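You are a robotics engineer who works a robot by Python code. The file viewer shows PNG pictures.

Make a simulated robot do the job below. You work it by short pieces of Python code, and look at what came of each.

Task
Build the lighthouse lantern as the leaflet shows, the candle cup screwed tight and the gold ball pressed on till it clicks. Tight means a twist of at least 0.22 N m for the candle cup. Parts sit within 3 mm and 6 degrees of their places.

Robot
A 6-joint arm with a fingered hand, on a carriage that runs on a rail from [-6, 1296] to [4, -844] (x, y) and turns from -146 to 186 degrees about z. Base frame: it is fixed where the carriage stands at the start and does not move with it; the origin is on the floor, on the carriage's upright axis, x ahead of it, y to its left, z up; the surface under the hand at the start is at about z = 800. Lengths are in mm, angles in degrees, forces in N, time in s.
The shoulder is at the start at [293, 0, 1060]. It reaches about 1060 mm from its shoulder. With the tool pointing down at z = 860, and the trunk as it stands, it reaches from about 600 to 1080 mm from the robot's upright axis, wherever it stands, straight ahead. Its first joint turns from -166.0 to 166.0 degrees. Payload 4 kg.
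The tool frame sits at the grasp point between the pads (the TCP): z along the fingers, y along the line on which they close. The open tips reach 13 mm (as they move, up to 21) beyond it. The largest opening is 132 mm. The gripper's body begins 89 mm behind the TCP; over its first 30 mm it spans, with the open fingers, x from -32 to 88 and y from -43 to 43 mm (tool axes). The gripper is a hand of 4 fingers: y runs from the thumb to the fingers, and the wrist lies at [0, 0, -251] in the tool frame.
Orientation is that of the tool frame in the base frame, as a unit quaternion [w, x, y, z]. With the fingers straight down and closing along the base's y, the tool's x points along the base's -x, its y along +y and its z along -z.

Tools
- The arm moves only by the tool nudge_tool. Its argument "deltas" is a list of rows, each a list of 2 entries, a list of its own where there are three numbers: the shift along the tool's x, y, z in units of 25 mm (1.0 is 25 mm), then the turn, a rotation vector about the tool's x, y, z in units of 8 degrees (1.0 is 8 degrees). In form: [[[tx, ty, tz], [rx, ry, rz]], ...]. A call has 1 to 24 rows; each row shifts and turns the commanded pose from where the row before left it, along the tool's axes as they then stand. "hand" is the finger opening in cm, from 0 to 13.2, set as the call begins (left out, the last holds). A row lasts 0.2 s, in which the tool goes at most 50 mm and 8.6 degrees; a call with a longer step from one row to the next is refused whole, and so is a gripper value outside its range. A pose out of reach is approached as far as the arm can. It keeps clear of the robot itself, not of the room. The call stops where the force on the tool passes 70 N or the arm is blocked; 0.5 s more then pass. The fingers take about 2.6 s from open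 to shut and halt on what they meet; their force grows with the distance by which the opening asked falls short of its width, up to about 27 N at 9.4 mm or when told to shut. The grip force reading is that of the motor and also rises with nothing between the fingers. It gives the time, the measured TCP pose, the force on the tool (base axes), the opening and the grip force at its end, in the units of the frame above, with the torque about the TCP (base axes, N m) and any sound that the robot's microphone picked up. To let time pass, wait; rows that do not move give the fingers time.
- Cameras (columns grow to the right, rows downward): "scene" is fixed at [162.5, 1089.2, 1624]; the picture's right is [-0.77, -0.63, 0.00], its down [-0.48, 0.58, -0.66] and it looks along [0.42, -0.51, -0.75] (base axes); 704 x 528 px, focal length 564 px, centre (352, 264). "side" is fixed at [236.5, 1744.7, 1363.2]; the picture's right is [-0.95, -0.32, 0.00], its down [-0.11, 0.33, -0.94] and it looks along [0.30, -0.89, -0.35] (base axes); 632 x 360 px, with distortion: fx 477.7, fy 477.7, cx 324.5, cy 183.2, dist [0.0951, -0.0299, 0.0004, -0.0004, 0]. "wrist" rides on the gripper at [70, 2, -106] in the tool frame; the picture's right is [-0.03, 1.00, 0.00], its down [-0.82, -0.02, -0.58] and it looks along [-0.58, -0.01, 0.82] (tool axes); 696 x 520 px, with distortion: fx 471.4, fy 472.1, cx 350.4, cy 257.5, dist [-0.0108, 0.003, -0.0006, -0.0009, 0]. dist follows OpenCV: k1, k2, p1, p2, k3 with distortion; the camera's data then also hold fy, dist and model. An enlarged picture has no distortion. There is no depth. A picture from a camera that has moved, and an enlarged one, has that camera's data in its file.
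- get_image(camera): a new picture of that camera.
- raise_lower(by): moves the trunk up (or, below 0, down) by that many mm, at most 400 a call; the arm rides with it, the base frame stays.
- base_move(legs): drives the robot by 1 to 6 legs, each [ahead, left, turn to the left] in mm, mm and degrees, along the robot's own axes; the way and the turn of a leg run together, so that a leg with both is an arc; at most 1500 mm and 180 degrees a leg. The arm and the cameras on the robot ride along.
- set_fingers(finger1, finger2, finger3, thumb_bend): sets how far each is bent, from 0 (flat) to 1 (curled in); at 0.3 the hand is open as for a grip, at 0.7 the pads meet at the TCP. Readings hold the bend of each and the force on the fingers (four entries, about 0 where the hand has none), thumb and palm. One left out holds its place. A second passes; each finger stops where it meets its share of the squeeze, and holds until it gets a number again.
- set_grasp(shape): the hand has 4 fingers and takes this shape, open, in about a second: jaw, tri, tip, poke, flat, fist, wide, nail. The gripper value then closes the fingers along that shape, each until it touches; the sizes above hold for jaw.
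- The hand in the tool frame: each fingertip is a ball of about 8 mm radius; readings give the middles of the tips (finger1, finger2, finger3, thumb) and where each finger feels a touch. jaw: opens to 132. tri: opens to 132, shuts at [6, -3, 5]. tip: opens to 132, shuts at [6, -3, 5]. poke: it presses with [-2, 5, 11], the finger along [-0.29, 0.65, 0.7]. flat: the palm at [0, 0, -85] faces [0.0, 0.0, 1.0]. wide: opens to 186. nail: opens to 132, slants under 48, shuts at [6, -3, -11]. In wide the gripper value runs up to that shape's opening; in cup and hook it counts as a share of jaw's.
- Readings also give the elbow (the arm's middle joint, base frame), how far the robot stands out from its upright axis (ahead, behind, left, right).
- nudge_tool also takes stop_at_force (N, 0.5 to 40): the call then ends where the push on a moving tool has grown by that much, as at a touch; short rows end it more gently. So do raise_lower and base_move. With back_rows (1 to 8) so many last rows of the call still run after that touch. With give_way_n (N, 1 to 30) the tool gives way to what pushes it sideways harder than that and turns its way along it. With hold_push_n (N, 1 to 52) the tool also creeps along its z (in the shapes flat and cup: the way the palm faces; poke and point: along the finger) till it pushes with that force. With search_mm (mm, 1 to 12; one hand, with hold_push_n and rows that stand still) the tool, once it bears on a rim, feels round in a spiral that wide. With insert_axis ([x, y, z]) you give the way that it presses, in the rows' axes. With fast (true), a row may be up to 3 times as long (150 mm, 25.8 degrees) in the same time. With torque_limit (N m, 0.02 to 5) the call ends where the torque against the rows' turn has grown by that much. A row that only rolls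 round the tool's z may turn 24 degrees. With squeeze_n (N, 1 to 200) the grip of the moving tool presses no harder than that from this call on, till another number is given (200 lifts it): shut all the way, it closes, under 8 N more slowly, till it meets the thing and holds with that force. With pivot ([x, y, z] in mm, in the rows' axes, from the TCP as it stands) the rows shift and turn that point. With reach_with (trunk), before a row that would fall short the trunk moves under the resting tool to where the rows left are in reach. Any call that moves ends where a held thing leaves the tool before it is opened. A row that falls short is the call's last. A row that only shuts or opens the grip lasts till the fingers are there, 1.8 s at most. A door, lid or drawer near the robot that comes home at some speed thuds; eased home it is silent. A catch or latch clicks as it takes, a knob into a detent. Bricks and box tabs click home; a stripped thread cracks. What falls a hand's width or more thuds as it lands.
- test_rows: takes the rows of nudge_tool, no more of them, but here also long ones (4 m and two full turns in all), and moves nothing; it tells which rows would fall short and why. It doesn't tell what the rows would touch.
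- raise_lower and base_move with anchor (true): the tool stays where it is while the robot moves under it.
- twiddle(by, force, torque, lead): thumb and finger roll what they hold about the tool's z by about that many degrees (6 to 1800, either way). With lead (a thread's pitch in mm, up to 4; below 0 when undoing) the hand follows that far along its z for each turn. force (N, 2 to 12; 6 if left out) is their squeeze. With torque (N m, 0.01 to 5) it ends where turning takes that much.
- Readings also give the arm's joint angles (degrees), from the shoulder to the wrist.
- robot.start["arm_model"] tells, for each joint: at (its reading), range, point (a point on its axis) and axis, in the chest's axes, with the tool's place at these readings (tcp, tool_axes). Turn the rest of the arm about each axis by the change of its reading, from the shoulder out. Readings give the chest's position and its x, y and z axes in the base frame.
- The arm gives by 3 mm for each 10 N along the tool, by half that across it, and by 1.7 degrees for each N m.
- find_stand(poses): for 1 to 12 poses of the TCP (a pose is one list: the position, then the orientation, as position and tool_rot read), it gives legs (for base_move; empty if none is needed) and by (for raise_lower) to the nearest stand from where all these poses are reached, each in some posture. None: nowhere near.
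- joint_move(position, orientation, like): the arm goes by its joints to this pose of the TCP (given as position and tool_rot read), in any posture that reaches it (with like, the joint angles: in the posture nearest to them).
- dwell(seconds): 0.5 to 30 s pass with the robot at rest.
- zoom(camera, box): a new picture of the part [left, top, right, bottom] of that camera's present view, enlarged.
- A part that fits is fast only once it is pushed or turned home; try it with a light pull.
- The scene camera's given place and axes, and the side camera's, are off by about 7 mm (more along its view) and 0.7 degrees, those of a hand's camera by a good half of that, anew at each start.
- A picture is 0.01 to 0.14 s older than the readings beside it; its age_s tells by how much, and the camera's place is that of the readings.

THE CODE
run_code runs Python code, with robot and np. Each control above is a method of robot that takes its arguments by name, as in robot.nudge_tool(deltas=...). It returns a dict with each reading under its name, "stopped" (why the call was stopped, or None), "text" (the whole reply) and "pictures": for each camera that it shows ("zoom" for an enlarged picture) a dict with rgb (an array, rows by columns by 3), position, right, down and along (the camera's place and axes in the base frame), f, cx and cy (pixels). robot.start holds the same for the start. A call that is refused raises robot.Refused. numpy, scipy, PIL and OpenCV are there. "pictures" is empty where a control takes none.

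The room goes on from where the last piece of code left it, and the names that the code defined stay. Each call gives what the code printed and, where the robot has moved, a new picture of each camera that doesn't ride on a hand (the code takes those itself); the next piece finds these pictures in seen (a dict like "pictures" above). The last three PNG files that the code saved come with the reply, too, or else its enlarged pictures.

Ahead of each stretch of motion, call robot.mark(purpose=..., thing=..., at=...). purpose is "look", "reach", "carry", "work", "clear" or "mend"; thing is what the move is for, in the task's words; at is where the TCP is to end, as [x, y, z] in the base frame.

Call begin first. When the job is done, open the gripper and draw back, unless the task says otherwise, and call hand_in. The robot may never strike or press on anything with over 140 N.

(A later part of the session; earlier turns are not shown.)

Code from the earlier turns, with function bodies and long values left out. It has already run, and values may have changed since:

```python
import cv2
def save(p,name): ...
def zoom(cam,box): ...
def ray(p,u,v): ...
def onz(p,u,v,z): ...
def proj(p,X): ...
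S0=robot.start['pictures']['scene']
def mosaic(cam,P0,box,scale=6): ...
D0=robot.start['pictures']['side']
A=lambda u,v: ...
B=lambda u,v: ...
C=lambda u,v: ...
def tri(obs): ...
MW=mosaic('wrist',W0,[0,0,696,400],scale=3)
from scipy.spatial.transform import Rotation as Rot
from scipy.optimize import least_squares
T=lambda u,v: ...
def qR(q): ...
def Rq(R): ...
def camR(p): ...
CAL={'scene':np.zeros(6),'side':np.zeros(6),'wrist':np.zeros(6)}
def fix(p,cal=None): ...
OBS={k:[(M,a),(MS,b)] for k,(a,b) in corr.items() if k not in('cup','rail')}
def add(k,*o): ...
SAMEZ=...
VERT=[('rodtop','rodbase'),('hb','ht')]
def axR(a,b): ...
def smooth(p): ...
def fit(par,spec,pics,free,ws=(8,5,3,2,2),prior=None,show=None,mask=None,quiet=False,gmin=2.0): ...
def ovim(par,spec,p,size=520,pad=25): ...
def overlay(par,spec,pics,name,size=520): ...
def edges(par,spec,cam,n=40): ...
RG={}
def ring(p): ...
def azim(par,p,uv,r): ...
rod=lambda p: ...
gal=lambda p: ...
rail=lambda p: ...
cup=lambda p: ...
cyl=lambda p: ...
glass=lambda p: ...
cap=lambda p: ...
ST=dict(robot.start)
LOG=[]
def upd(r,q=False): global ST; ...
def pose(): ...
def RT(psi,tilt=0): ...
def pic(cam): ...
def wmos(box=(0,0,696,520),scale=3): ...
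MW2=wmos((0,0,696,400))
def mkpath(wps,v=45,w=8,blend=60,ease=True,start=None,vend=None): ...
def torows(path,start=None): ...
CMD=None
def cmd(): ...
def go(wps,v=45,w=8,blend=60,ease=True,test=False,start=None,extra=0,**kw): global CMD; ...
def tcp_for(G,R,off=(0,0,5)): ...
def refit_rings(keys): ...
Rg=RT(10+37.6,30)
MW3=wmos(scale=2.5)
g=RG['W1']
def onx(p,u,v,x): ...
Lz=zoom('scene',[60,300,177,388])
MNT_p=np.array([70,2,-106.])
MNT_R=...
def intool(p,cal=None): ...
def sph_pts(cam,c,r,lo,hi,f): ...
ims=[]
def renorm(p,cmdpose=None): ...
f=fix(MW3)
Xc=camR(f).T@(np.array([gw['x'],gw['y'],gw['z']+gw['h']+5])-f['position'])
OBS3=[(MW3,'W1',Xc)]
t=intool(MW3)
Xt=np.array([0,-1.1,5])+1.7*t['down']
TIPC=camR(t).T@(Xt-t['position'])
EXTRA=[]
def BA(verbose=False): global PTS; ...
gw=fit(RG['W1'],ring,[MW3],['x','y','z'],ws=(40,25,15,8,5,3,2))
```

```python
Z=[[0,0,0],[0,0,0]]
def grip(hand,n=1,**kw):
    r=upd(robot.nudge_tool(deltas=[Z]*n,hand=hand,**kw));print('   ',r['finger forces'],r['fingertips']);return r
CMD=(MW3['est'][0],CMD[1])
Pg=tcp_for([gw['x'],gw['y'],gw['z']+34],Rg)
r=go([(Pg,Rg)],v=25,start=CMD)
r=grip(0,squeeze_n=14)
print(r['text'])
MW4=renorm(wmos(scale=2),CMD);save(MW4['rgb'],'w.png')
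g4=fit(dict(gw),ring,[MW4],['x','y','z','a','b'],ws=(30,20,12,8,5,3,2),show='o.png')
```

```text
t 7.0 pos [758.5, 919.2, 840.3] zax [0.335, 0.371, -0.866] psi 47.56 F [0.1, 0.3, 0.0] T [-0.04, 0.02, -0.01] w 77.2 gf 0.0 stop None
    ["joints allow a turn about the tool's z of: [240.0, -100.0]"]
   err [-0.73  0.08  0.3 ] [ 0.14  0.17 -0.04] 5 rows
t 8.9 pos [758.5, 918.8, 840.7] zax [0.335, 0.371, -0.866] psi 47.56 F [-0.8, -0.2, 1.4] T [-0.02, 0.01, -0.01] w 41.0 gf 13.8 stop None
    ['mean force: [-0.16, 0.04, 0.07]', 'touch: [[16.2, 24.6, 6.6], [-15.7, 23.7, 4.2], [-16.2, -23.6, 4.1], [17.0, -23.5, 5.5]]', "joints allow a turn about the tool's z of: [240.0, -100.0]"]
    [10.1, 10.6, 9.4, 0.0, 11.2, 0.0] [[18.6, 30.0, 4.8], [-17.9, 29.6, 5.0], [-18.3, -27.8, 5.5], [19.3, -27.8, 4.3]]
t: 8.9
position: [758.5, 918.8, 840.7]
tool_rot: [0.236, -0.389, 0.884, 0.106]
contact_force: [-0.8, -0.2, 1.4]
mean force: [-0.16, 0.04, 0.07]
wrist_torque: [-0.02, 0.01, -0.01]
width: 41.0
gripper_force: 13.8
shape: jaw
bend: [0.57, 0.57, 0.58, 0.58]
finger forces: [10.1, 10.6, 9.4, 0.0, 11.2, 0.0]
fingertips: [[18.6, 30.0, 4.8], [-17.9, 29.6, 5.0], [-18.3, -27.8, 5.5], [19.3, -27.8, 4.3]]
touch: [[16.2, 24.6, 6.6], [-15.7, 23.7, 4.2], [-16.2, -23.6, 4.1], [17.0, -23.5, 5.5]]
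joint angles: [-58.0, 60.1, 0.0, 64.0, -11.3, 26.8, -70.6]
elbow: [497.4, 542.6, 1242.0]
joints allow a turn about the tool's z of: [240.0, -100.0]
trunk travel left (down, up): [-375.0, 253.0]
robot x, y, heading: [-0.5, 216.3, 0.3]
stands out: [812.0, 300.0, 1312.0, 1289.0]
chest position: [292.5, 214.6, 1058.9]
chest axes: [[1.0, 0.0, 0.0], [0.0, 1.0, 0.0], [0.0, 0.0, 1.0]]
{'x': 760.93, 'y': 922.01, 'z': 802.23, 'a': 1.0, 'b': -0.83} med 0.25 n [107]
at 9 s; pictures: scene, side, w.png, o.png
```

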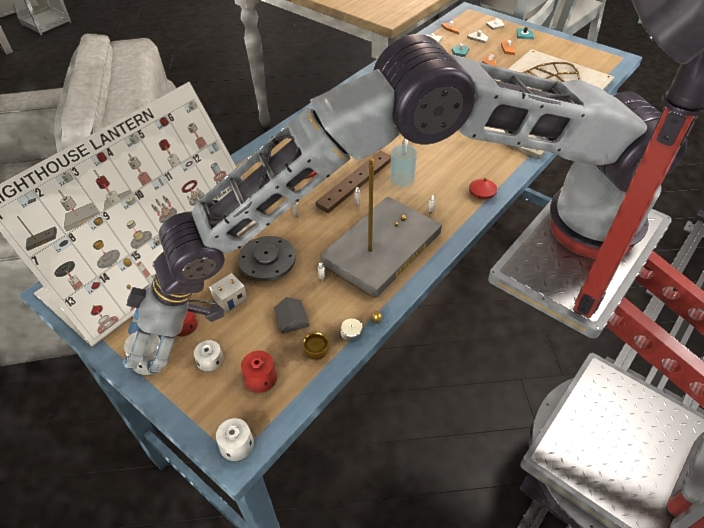

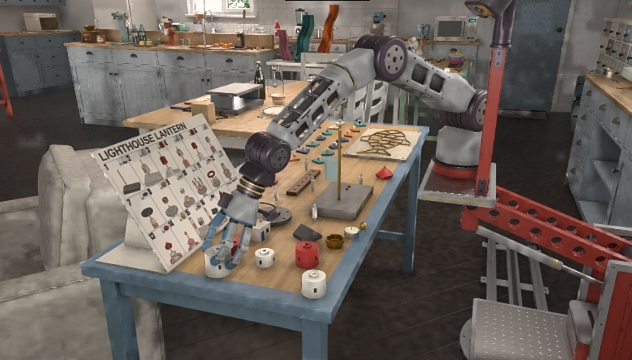

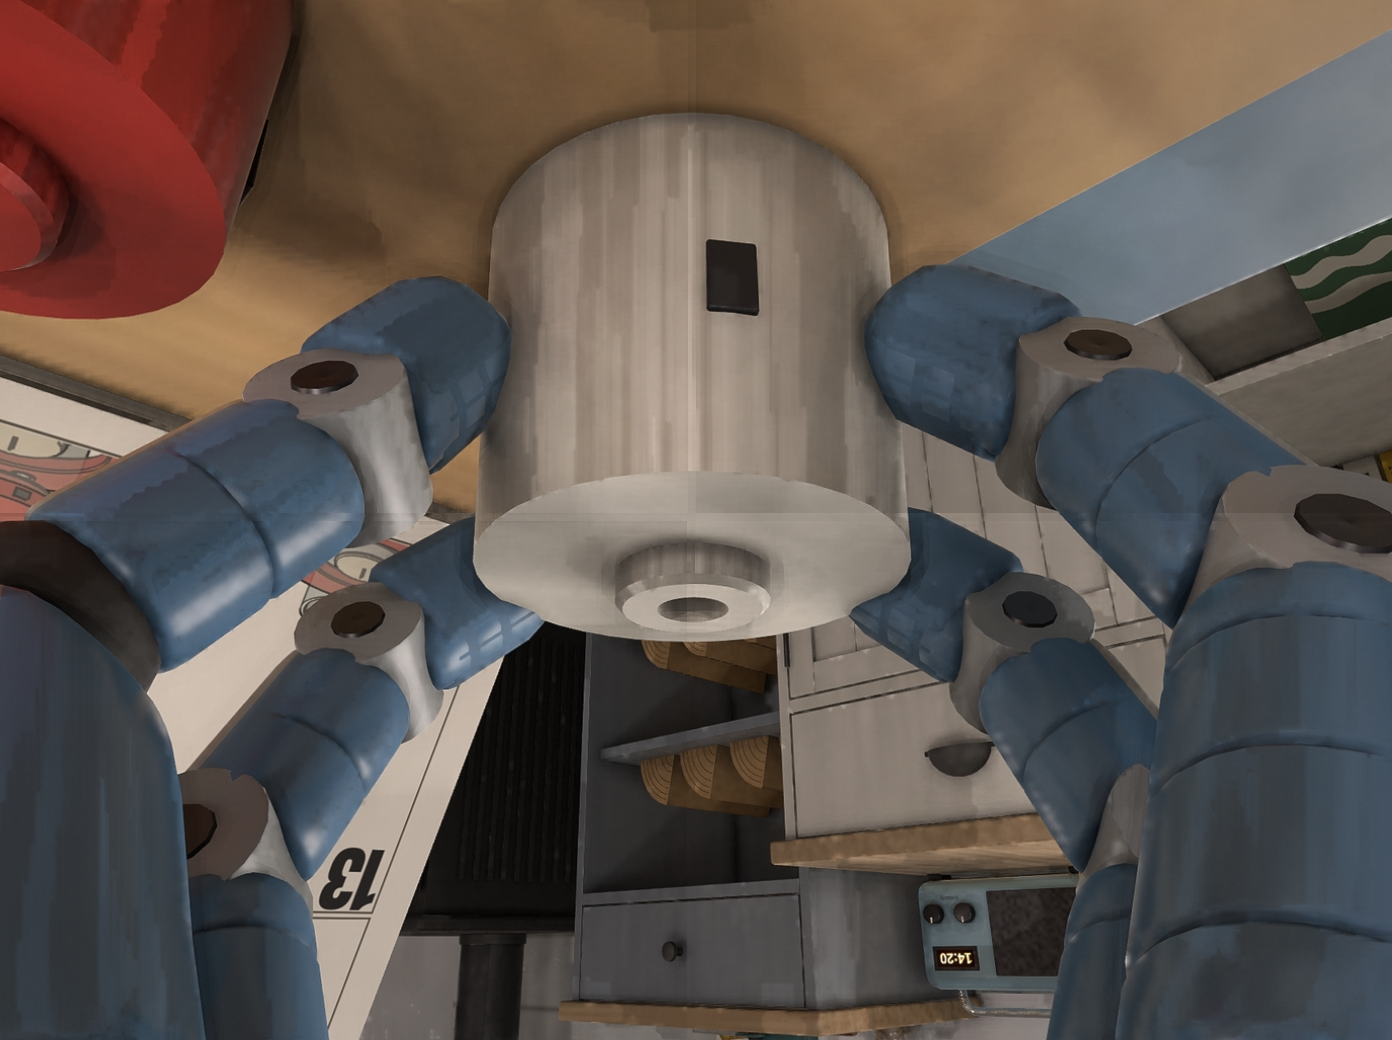

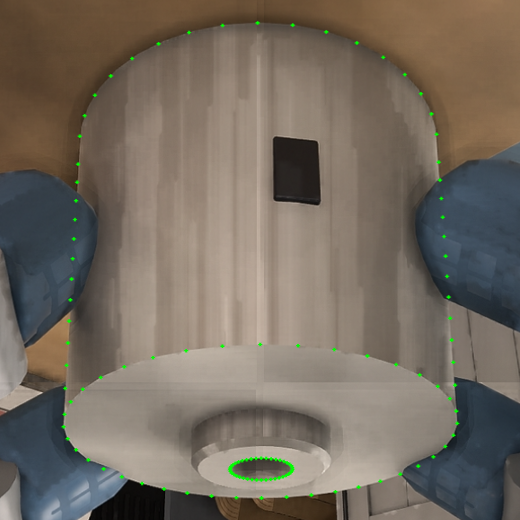

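```python
def Rz(a):return Rot.from_euler('z',a,degrees=True).as_matrix()
def inhand(par,p,az=0):
    """pose of the part in the tool frame, from a fit in wrist picture p"""
    P,R=p['est'];return R.T@(np.array([par['x'],par['y'],par['z']])-P),R.T@axR(par['a'],par['b'])@Rz(az)
def tool_for(H,X,az):
    R=Rz(az)@H[1].T;return np.array(X,float)-R@H[0],R
def psi(R):return np.degrees(np.arctan2(-R[0,1],R[1,1]))
def winaz(par,p,uv,r):
    f=fix(p);Rr=axR(par['a'],par['b']);d=Rr.T@ray(f,*uv);o=Rr.T@(f['position']-[par['x'],par['y'],par['z']])
    a=d[:2]@d[:2];b=o[:2]@d[:2];c=o[:2]@o[:2]-r*r;X=o+d*(-b-np.sqrt(b*b-a*c))/a
    return np.degrees(np.arctan2(X[1],X[0]))
az=winaz(g4,MW4,(733,277),29.6);print(az)
H=inhand(g4,MW4,az);print(H[0])
BASEAZ=0.65
RT_=PTS['rodtop'].copy()
Pt,Rt=tool_for(H,RT_+[0,0,14],180+BASEAZ);print(Pt,psi(Rt))
wps=[(CMD[0]+[0,0,110],CMD[1],70),([655,625,Pt[2]+12],Rt,70),(Pt,Rt)]
print(go(wps,test=True,start=CMD))
print(robot.test_rows(deltas=torows([(Pt,Rt)]+[(Pt-[0,0,d],Rt) for d in(50,100,150,200,236)],CMD))['text'])
```

```text
-143.5461249960194
[16.39  0.35 34.84]
[ 607.34  501.59 1102.48] 11.700038115226157
15 rows
every row is in reach
fingertips at the last pose, as now bent (base frame): [[588.0, 528.0, 1088.0], [619.0, 533.0, 1106.0], [631.0, 478.0, 1105.0], [599.0, 471.0, 1088.0]]
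every row is in reach
fingertips at the last pose, as now bent (base frame): [[588.0, 528.0, 852.0], [619.0, 534.0, 870.0], [631.0, 478.0, 869.0], [599.0, 471.0, 852.0]]
at 9 s; pictures: scene, side
```

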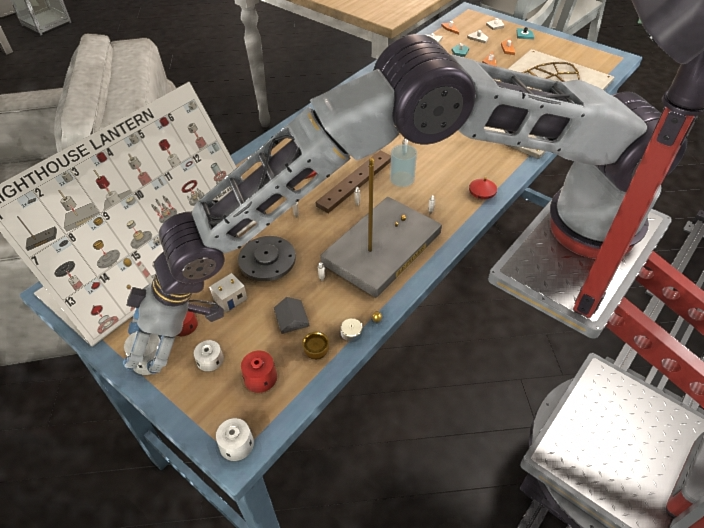

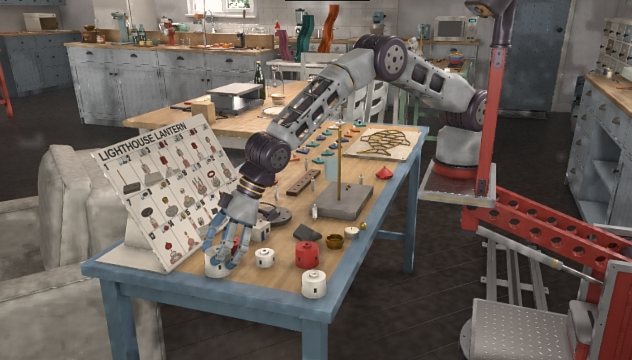

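```python
robot.mark(purpose='carry',thing='largest white tower ring',at=(Pt-[0,0,234]).tolist())
r=go(wps,start=CMD)
def zat(cam,X,scale=6):
    P0=fix(dict(S0 if cam=='scene' else D0,cam=cam));u,v=proj(P0,X);Hh,Ww=P0['rgb'].shape[:2];w,h=Ww/scale/2,Hh/scale/2
    u=np.clip(u,w,Ww-w);v=np.clip(v,h,Hh-h)
    z=zoom(cam,[u-w,v-h,u+w,v+h]);z['cam']=cam;return z
def look(X,wscale=2,box=(0,0,696,520)):
    w=renorm(wmos(box,scale=wscale),CMD);w['wk']=1.5
    return w,zat('scene',X),zat('side',X)
def show3(w,a,b,name='v.png'):
    ww=w['rgb'];k=888/ww.shape[0];ww=cv2.resize(ww,(int(ww.shape[1]*k),888),interpolation=cv2.INTER_AREA)
    rr=np.zeros((888,704,3),np.uint8);rr[:a['rgb'].shape[0],:a['rgb'].shape[1]]=a['rgb'];bb=b['rgb'][:360];rr[528:528+bb.shape[0],:bb.shape[1]]=bb
    save(np.hstack([ww[:,:1280],rr]),name)
V=look(RT_+[0,0,15]);show3(*V)
```

```text
t 12.4 pos [607.5, 504.7, 1100.1] zax [0.471, 0.101, -0.876] psi 11.78 F [0.0, -0.2, -0.8] T [0.01, 0.02, 0.04] w 40.7 gf 13.6 stop None
    ['touch: [[16.3, 25.2, 5.6], [-16.2, 23.8, 4.6], [-16.6, -23.5, 4.1], [17.6, -23.3, 5.9]]', "joints allow a turn about the tool's z of: [200.0, -140.0]"]
   err [ 0.16  3.11 -2.38] [ 0.08 -0.13  0.08] 15 rows
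at 12 s; pictures: scene, side, v.png
```

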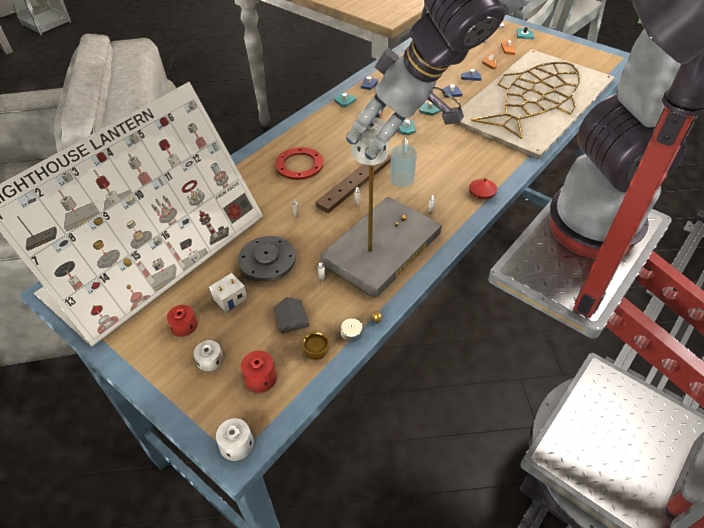

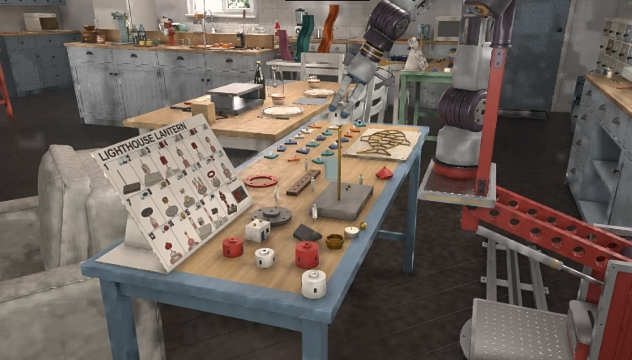

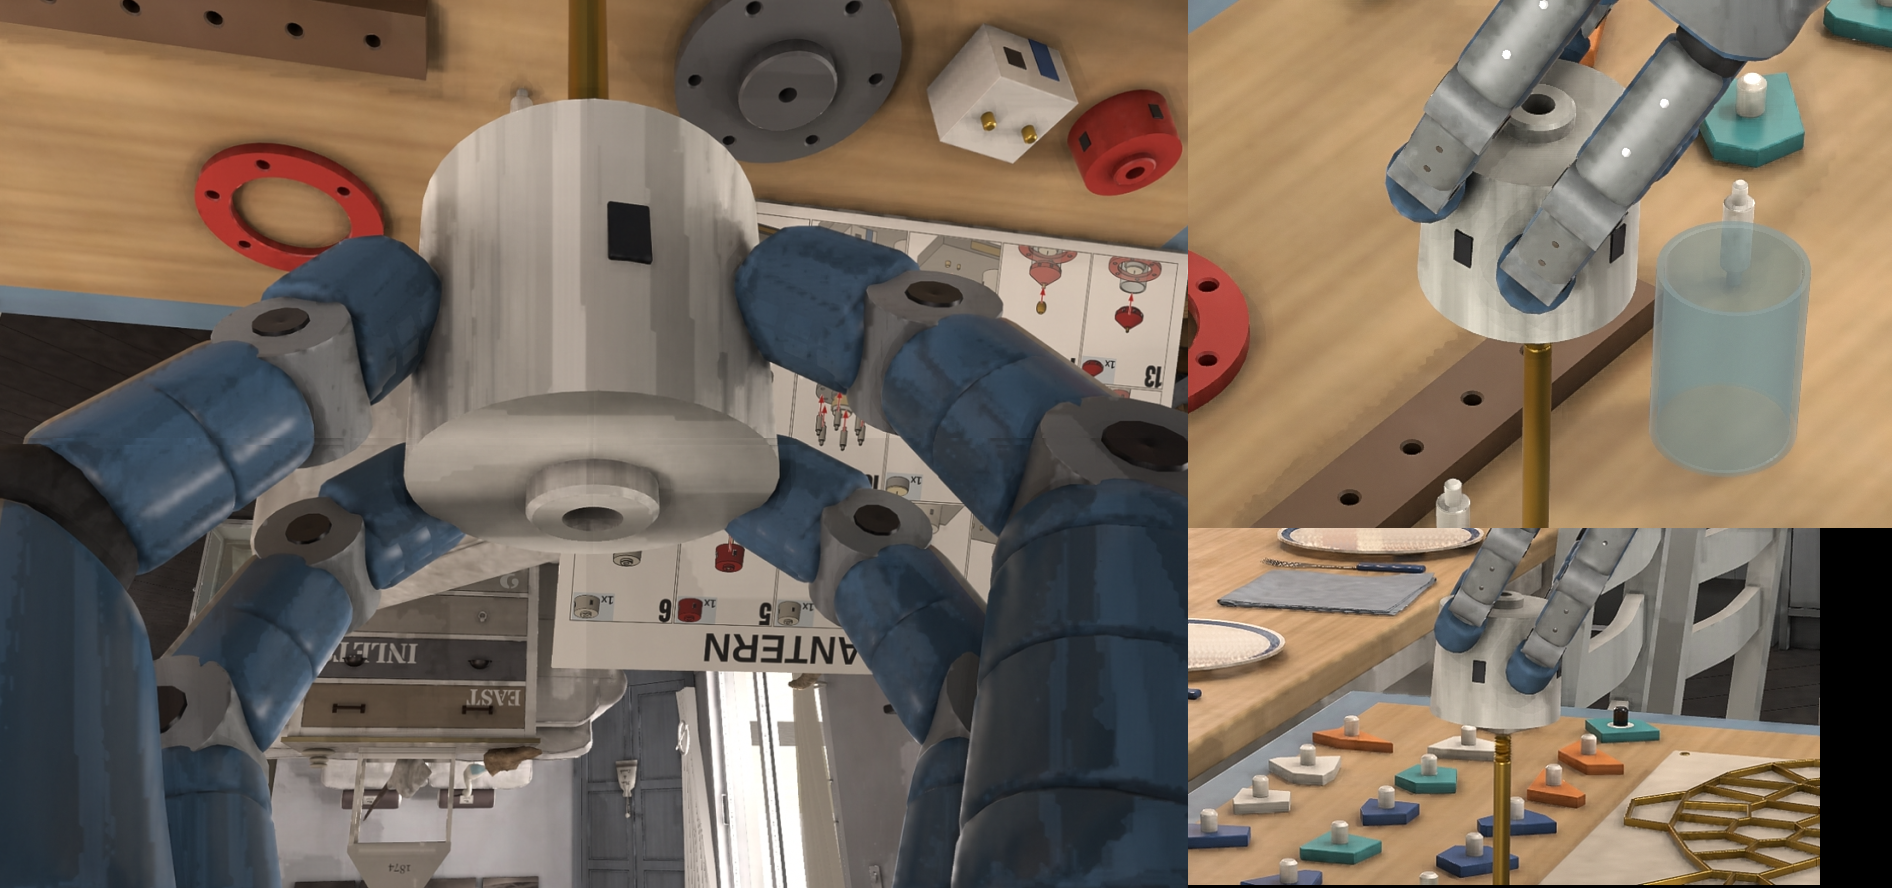

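```python
def ab_of(R):
    z=R[:,2];v=np.cross([0,0,1],z);s=np.linalg.norm(v);v=v/max(s,1e-9)*np.degrees(np.arctan2(s,z[2]));return v[0],v[1]
def predict(par,H,est):
    X=est[0]+est[1]@H[0];a,b=ab_of(est[1]@H[1]);return dict(par,x=X[0],y=X[1],z=X[2],a=a,b=b)
w,a,b=V
gw=fit(predict(g4,H,w['est']),ring,[w],['x','y','z','a','b'],ws=(8,5,3,2))
ringF=lambda p:[('c',0,p['r0'],'front'),('s',0,p['r0'],p['h']*.6,p['r0']+.6*(p['r1']-p['r0'])),('c',p['h']+5,4.45,'all')]
gf=fit(gw,ringF,[a,b],['x','y','z'],ws=(12,8,5,3,2))
gf2=fit(gf,ringF,[a,b],['x','y','z','a','b'],ws=(3,2))
rodU=lambda p:[('s',-60,p['r'],-15,p['r'])]
rf=fit(dict(x=RT_[0],y=RT_[1],z=RT_[2],r=3.95),rodU,[a,b],['x','y','r'])
rodW=lambda p:[('s',-47,p['r'],-20,p['r'])]
rw=fit(dict(x=RT_[0],y=RT_[1],z=RT_[2],r=3.95),rodW,[w],['x','y'],ws=(20,12,8,5,3,2))
save(np.hstack([ovim(gf,ringF,a),ovim(gf,ringF,b),ovim(rw,rodW,w)]),'o.png')
print(w['est'][0],CMD[0],ST['position'])
k=w['rgb'].shape[0]/888
for nm,uv in {'k1':(373,41),'k2':(295,30),'k3':(214,18),'gal':(787,94),'r0':(263,164),'r1':(344,191),'r5':(212,195),'r4':(245,244),'R4':(1136,172),'hp2':(990,124),'hp1':(1031,137)}.items():
    print(nm,proj(fix(w),PTS[nm])/k-uv)
```

```text
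{'x': 611.5, 'y': 504.44, 'z': 1062.88, 'a': 0.41, 'b': -2.68} med 0.26 n [110]
{'x': 613.19, 'y': 503.74, 'z': 1061.8} med 0.26 n [72, 71]
{'x': 613.16, 'y': 503.8, 'z': 1061.78, 'a': 0.51, 'b': -2.64} med 0.26 n [73, 72]
{'x': 610.1, 'y': 502.16, 'r': 3.91} med 0.28 n [24, 24]
{'x': 608.65, 'y': 503.89} med 0.17 n [24]
[ 607.75  503.14 1101.16] [ 607.34  501.59 1102.48] [607.5, 504.7, 1100.1]
k1 [-0.47  0.57]
k2 [-0.53 -0.07]
k3 [0.13 0.48]
gal [-1.25  0.45]
r0 [-0.57  0.54]
r1 [-0.99 -0.09]
r5 [ 0.72 -0.84]
r4 [-0.31 -0.27]
R4 [-4.53 -0.7 ]
hp2 [-6.01  0.93]
hp1 [-6.57  0.8 ]
at 12 s; pictures: o.png
```

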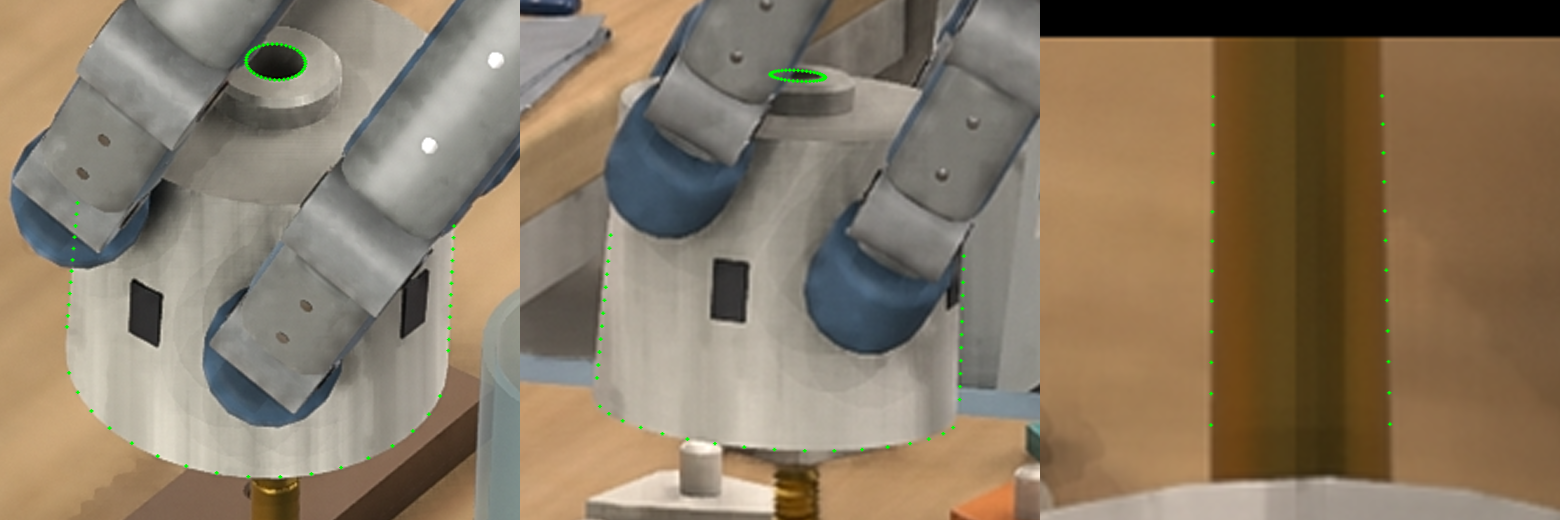

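```python
def corrected(cur,Xpart,ab,dX,daz=0):
    """new tool pose: part point Xpart is levelled (tilt ab removed), turned by daz and shifted by dX"""
    Q=Rz(daz)@axR(*ab).T
    return np.array(Xpart)+dX+Q@(cur[0]-Xpart),Q@cur[1]
CMD=(w['est'][0],CMD[1])
Xp=np.array([gw['x'],gw['y'],gw['z']])
P1,R1=corrected(CMD,Xp,(0.45,-2.66),np.array([-3.35,-0.7,-6]))
zb=gf['z']-6   # ring's underside in the fixed cameras' frame
r=go([(P1,R1,2),(P1-[0,0,40],R1)],v=5,w=1.2,ease=False,start=CMD,stop_at_force=5)
V=look(RT_+[0,0,-10]);show3(*V)
```

```text
t 15.1 pos [606.8, 502.2, 1055.3] zax [0.425, 0.095, -0.9] psi 11.85 F [-1.4, 2.6, 1.0] T [0.03, 0.05, -0.01] w 41.3 gf 14.1 stop None
    ['touch: [[15.3, 24.3, 6.1], [-15.9, 24.3, 3.9], [-16.1, -23.7, 4.4], [16.9, -22.7, 5.8]]', "joints allow a turn about the tool's z of: [200.0, -140.0]"]
   err [ 0.62 -0.54 -0.  ] [0.09 0.15 0.16] 11 rows
at 15 s; pictures: scene, side, v.png
```

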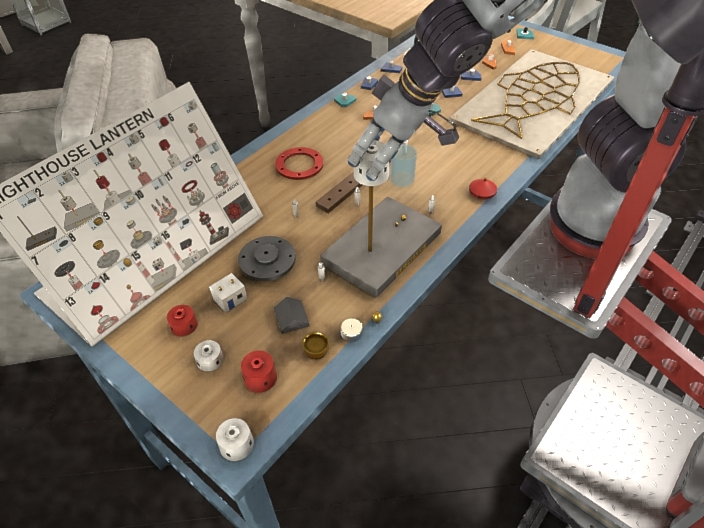

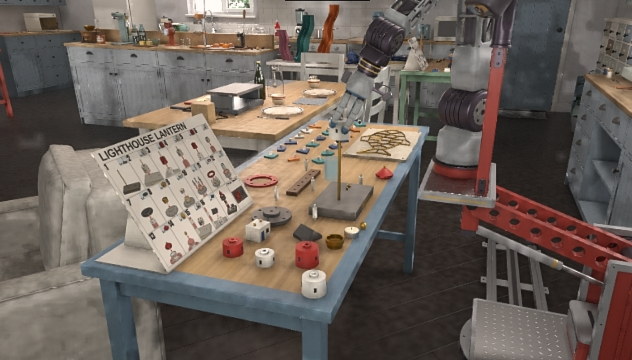

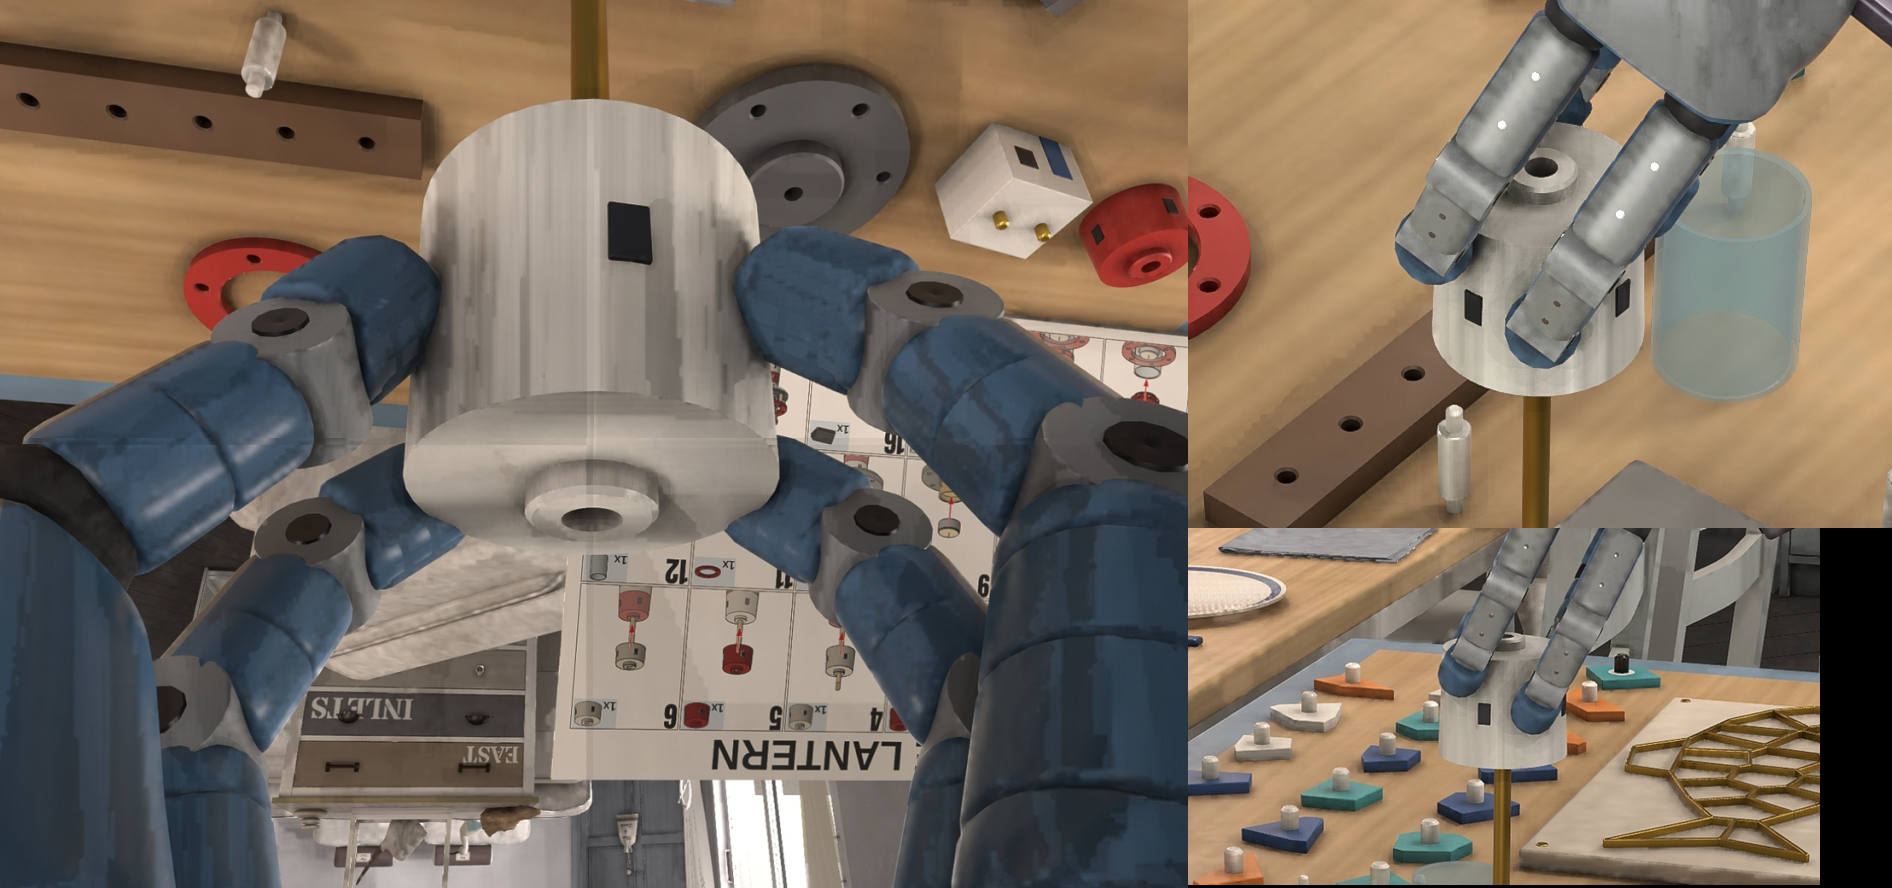

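```python
ims=[]
for cam in('scene','side'):
    z=zat(cam,RT_+[-30,0,100],scale=3.2);f=fix(z);im=z['rgb'].copy()
    for dx in(-4,4):
        uv=proj(f,[RT_+[dx,0,h] for h in np.arange(0,190,6)])
        for u in uv:cv2.circle(im,(int(u[0]),int(u[1])),1,(0,255,0),-1)
    ims.append(cv2.resize(im,(int(im.shape[1]*700/im.shape[0]),700),interpolation=cv2.INTER_CUBIC)[:,150:-150])
save(np.hstack(ims),'o.png')
for k in('R4','W5'):
    print(RG[k]['x'],RG[k]['y']);fit(RG[k],ring,[zat('scene',PTS[k]),zat('side',PTS[k])],['x','y'])
```

```text
772.2688783451625 837.2995982665303
{'x': 772.25, 'y': 837.31} med 0.24 n [116, 120]
680.1488018468257 855.5253692554924
{'x': 680.15, 'y': 855.53} med 0.01 n [120, 112]
at 15 s; pictures: o.png
```

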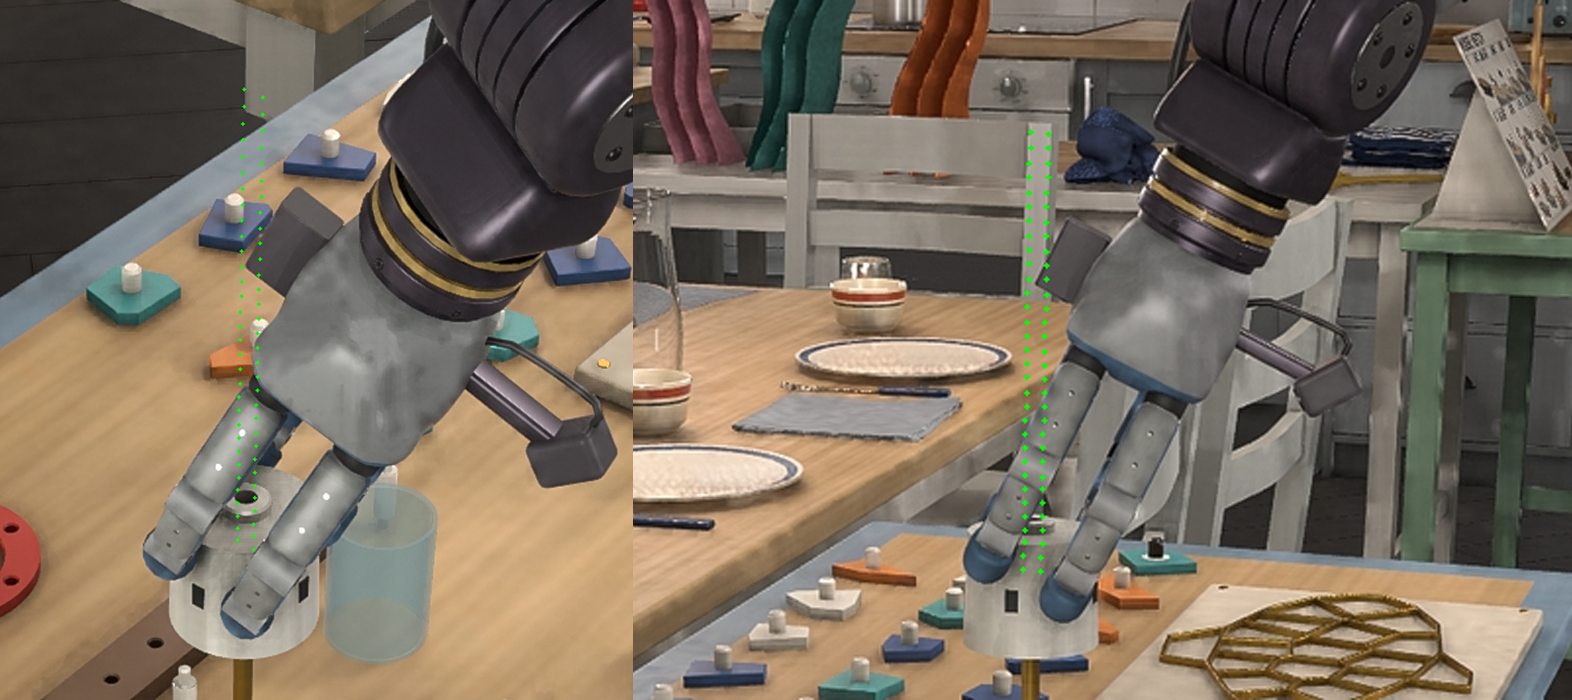

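```python
def lean(cur,deg,off=(0,0,5)):
    P,R=cur;G=P+R@np.array(off,float);ax=R[:,1].copy();Q=Rot.from_rotvec(-np.radians(deg)*ax).as_matrix()
    return G+Q@(P-G),Q@R
P2,R2=lean(CMD,6.2);P2=P2+[-0.3,0.5,0];print(R2[:,2])
print(robot.test_rows(deltas=torows([(P2-[0,0,d],R2) for d in(50,100,150,190)],CMD))['text'].split('\n')[0])
r=go([(P2-[0,0,70],R2,10),(P2-[0,0,115],R2)],v=10,w=1.2,ease=False,start=CMD,stop_at_force=8,squeeze_n=5)
print(r['finger forces'])
def rodline():
    ims=[]
    for cam in('scene','side'):
        z=zat(cam,pose()[0]+[-30,0,60],scale=3.2 if cam=='scene' else 4);f=fix(z);im=z['rgb'].copy()
        for dx in(-4,4):
            for u in proj(f,[RT_+[dx,0,h] for h in np.arange(0,90,6)]):cv2.circle(im,(int(u[0]),int(u[1])),1,(0,255,0),-1)
        ims.append(cv2.resize(im,(int(im.shape[1]*700/im.shape[0]),700),interpolation=cv2.INTER_CUBIC)[:,150:-150])
    save(np.hstack(ims),'o.png')
rodline()
```

```text
[ 0.52  0.11 -0.85]
every row is in reach
t 20.2 pos [604.1, 501.9, 939.6] zax [0.514, 0.115, -0.85] psi 11.93 F [3.9, 2.9, 2.5] T [-0.02, 0.05, -0.02] w 41.2 gf 4.7 stop None
    ['touch: [[15.9, 25.4, 6.9], [-15.6, 26.2, 5.1], [-15.7, -22.7, 4.6], [15.7, -22.4, 5.5]]', "joints allow a turn about the tool's z of: [140.0, -200.0]"]
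   err [-1.32 -1.25 -0.44] [0.12 0.4  0.24] 12 rows
[5.2, 6.4, 4.8, 0.1, 4.8, 0.1]
at 20 s; pictures: scene, side, o.png
```

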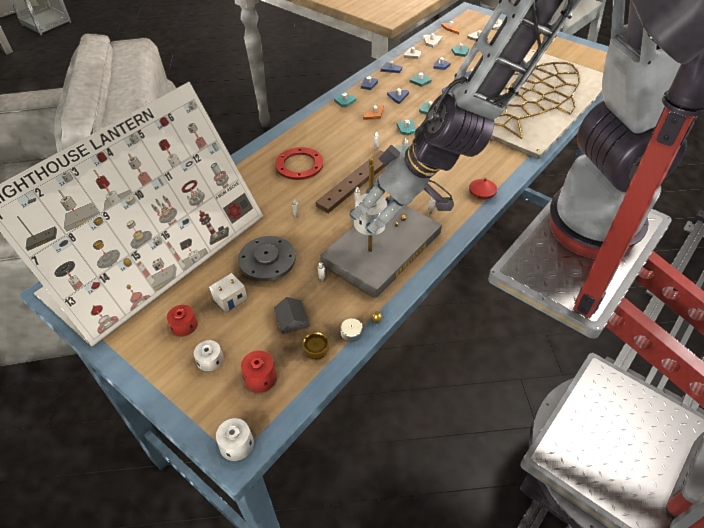

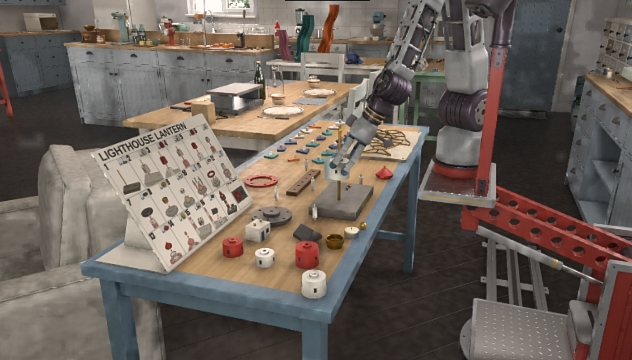

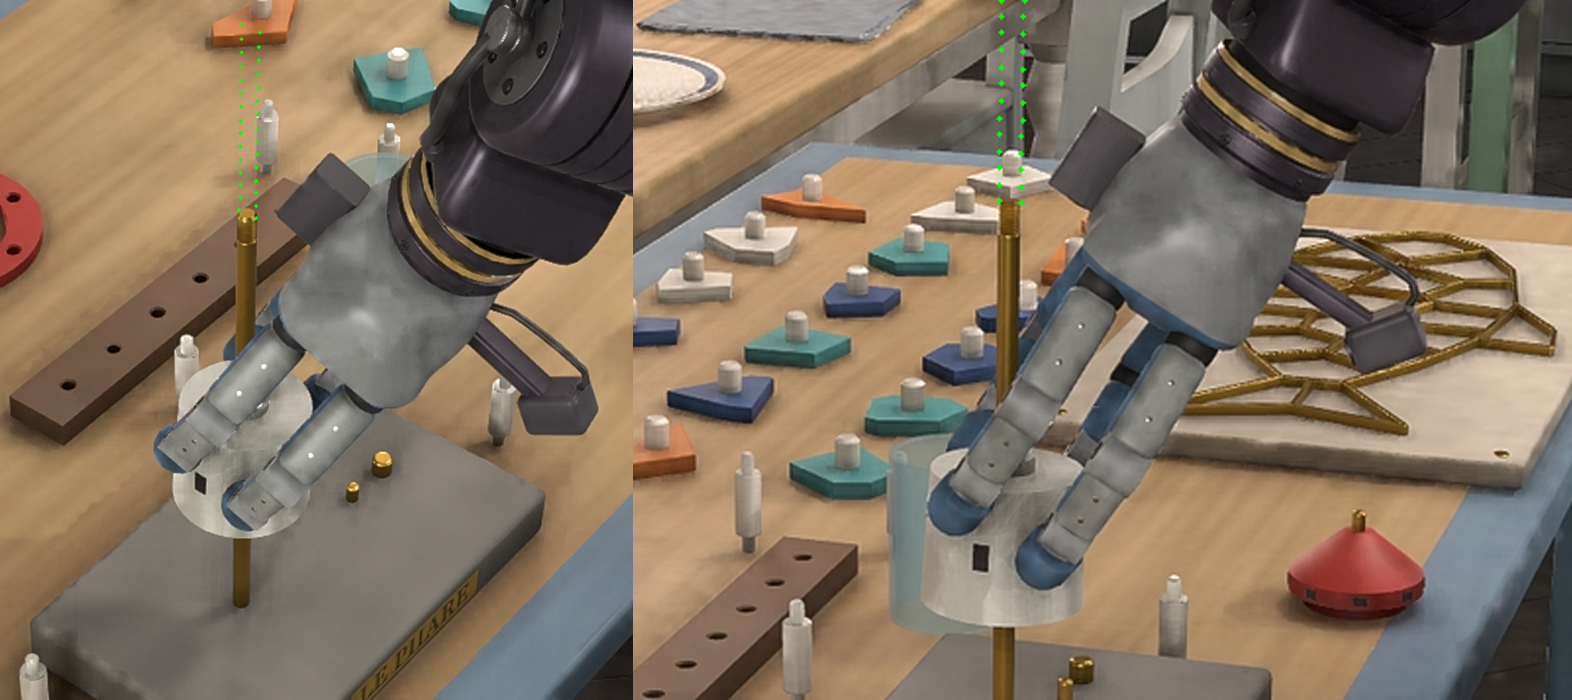

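```python
r=go([(CMD[0]+[0.6,0.5,-20],CMD[1],5),(CMD[0]+[0.6,0.5,-62],CMD[1])],v=10,ease=False,start=CMD,stop_at_force=7)
if not r['stopped']:
    LAST=CMD
    r=go([(CMD[0]+[0,0,-16],CMD[1])],v=2.5,ease=False,start=CMD,stop_at_force=4)
V=look([610,502,850]);show3(*V)
w,a,b=V
gf=fit(dict(RG['W1'],x=RT_[0],y=RT_[1],z=830,a=0,b=0),ringF,[a,b],['x','y','z'],ws=(12,8,5,3,2))
```

```text
t 23.1 pos [603.0, 502.0, 876.4] zax [0.513, 0.113, -0.851] psi 11.9 F [-2.6, -0.7, 1.7] T [-0.05, 0.14, 0.0] w 42.3 gf 4.3 stop None
    ['touch: [[15.3, 25.5, 6.9], [-16.2, 25.6, 4.2], [-15.9, -23.4, 3.7], [15.9, -23.0, 6.1]]', "joints allow a turn about the tool's z of: [100.0, -240.0]"]
   err [-3.02 -1.65 -1.64] [-0.    0.5   0.22] 7 rows
t 24.8 pos [604.1, 501.8, 868.6] zax [0.514, 0.113, -0.85] psi 11.9 F [-2.2, 0.5, 2.1] T [0.02, 0.11, 0.01] w 42.3 gf 4.8 stop stopped in row 6: the force on the tool changed by as much as was asked; the commanded pose now lies on the row's line, as far along as the tool got
    ['touch: [[16.0, 25.9, 7.5], [-15.9, 24.0, 4.2], [-16.8, -23.1, 4.2], [15.9, -23.8, 6.1]]', "joints allow a turn about the tool's z of: [100.0, -240.0]", "stopped in row 6: the force on the tool changed by as much as was asked; the commanded pose now lies on the row's line, as far along as the tool got"]
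{'x': 609.64, 'y': 503.53, 'z': 830.97} med 0.37 n [36, 53]
at 25 s; pictures: scene, side, v.png
```

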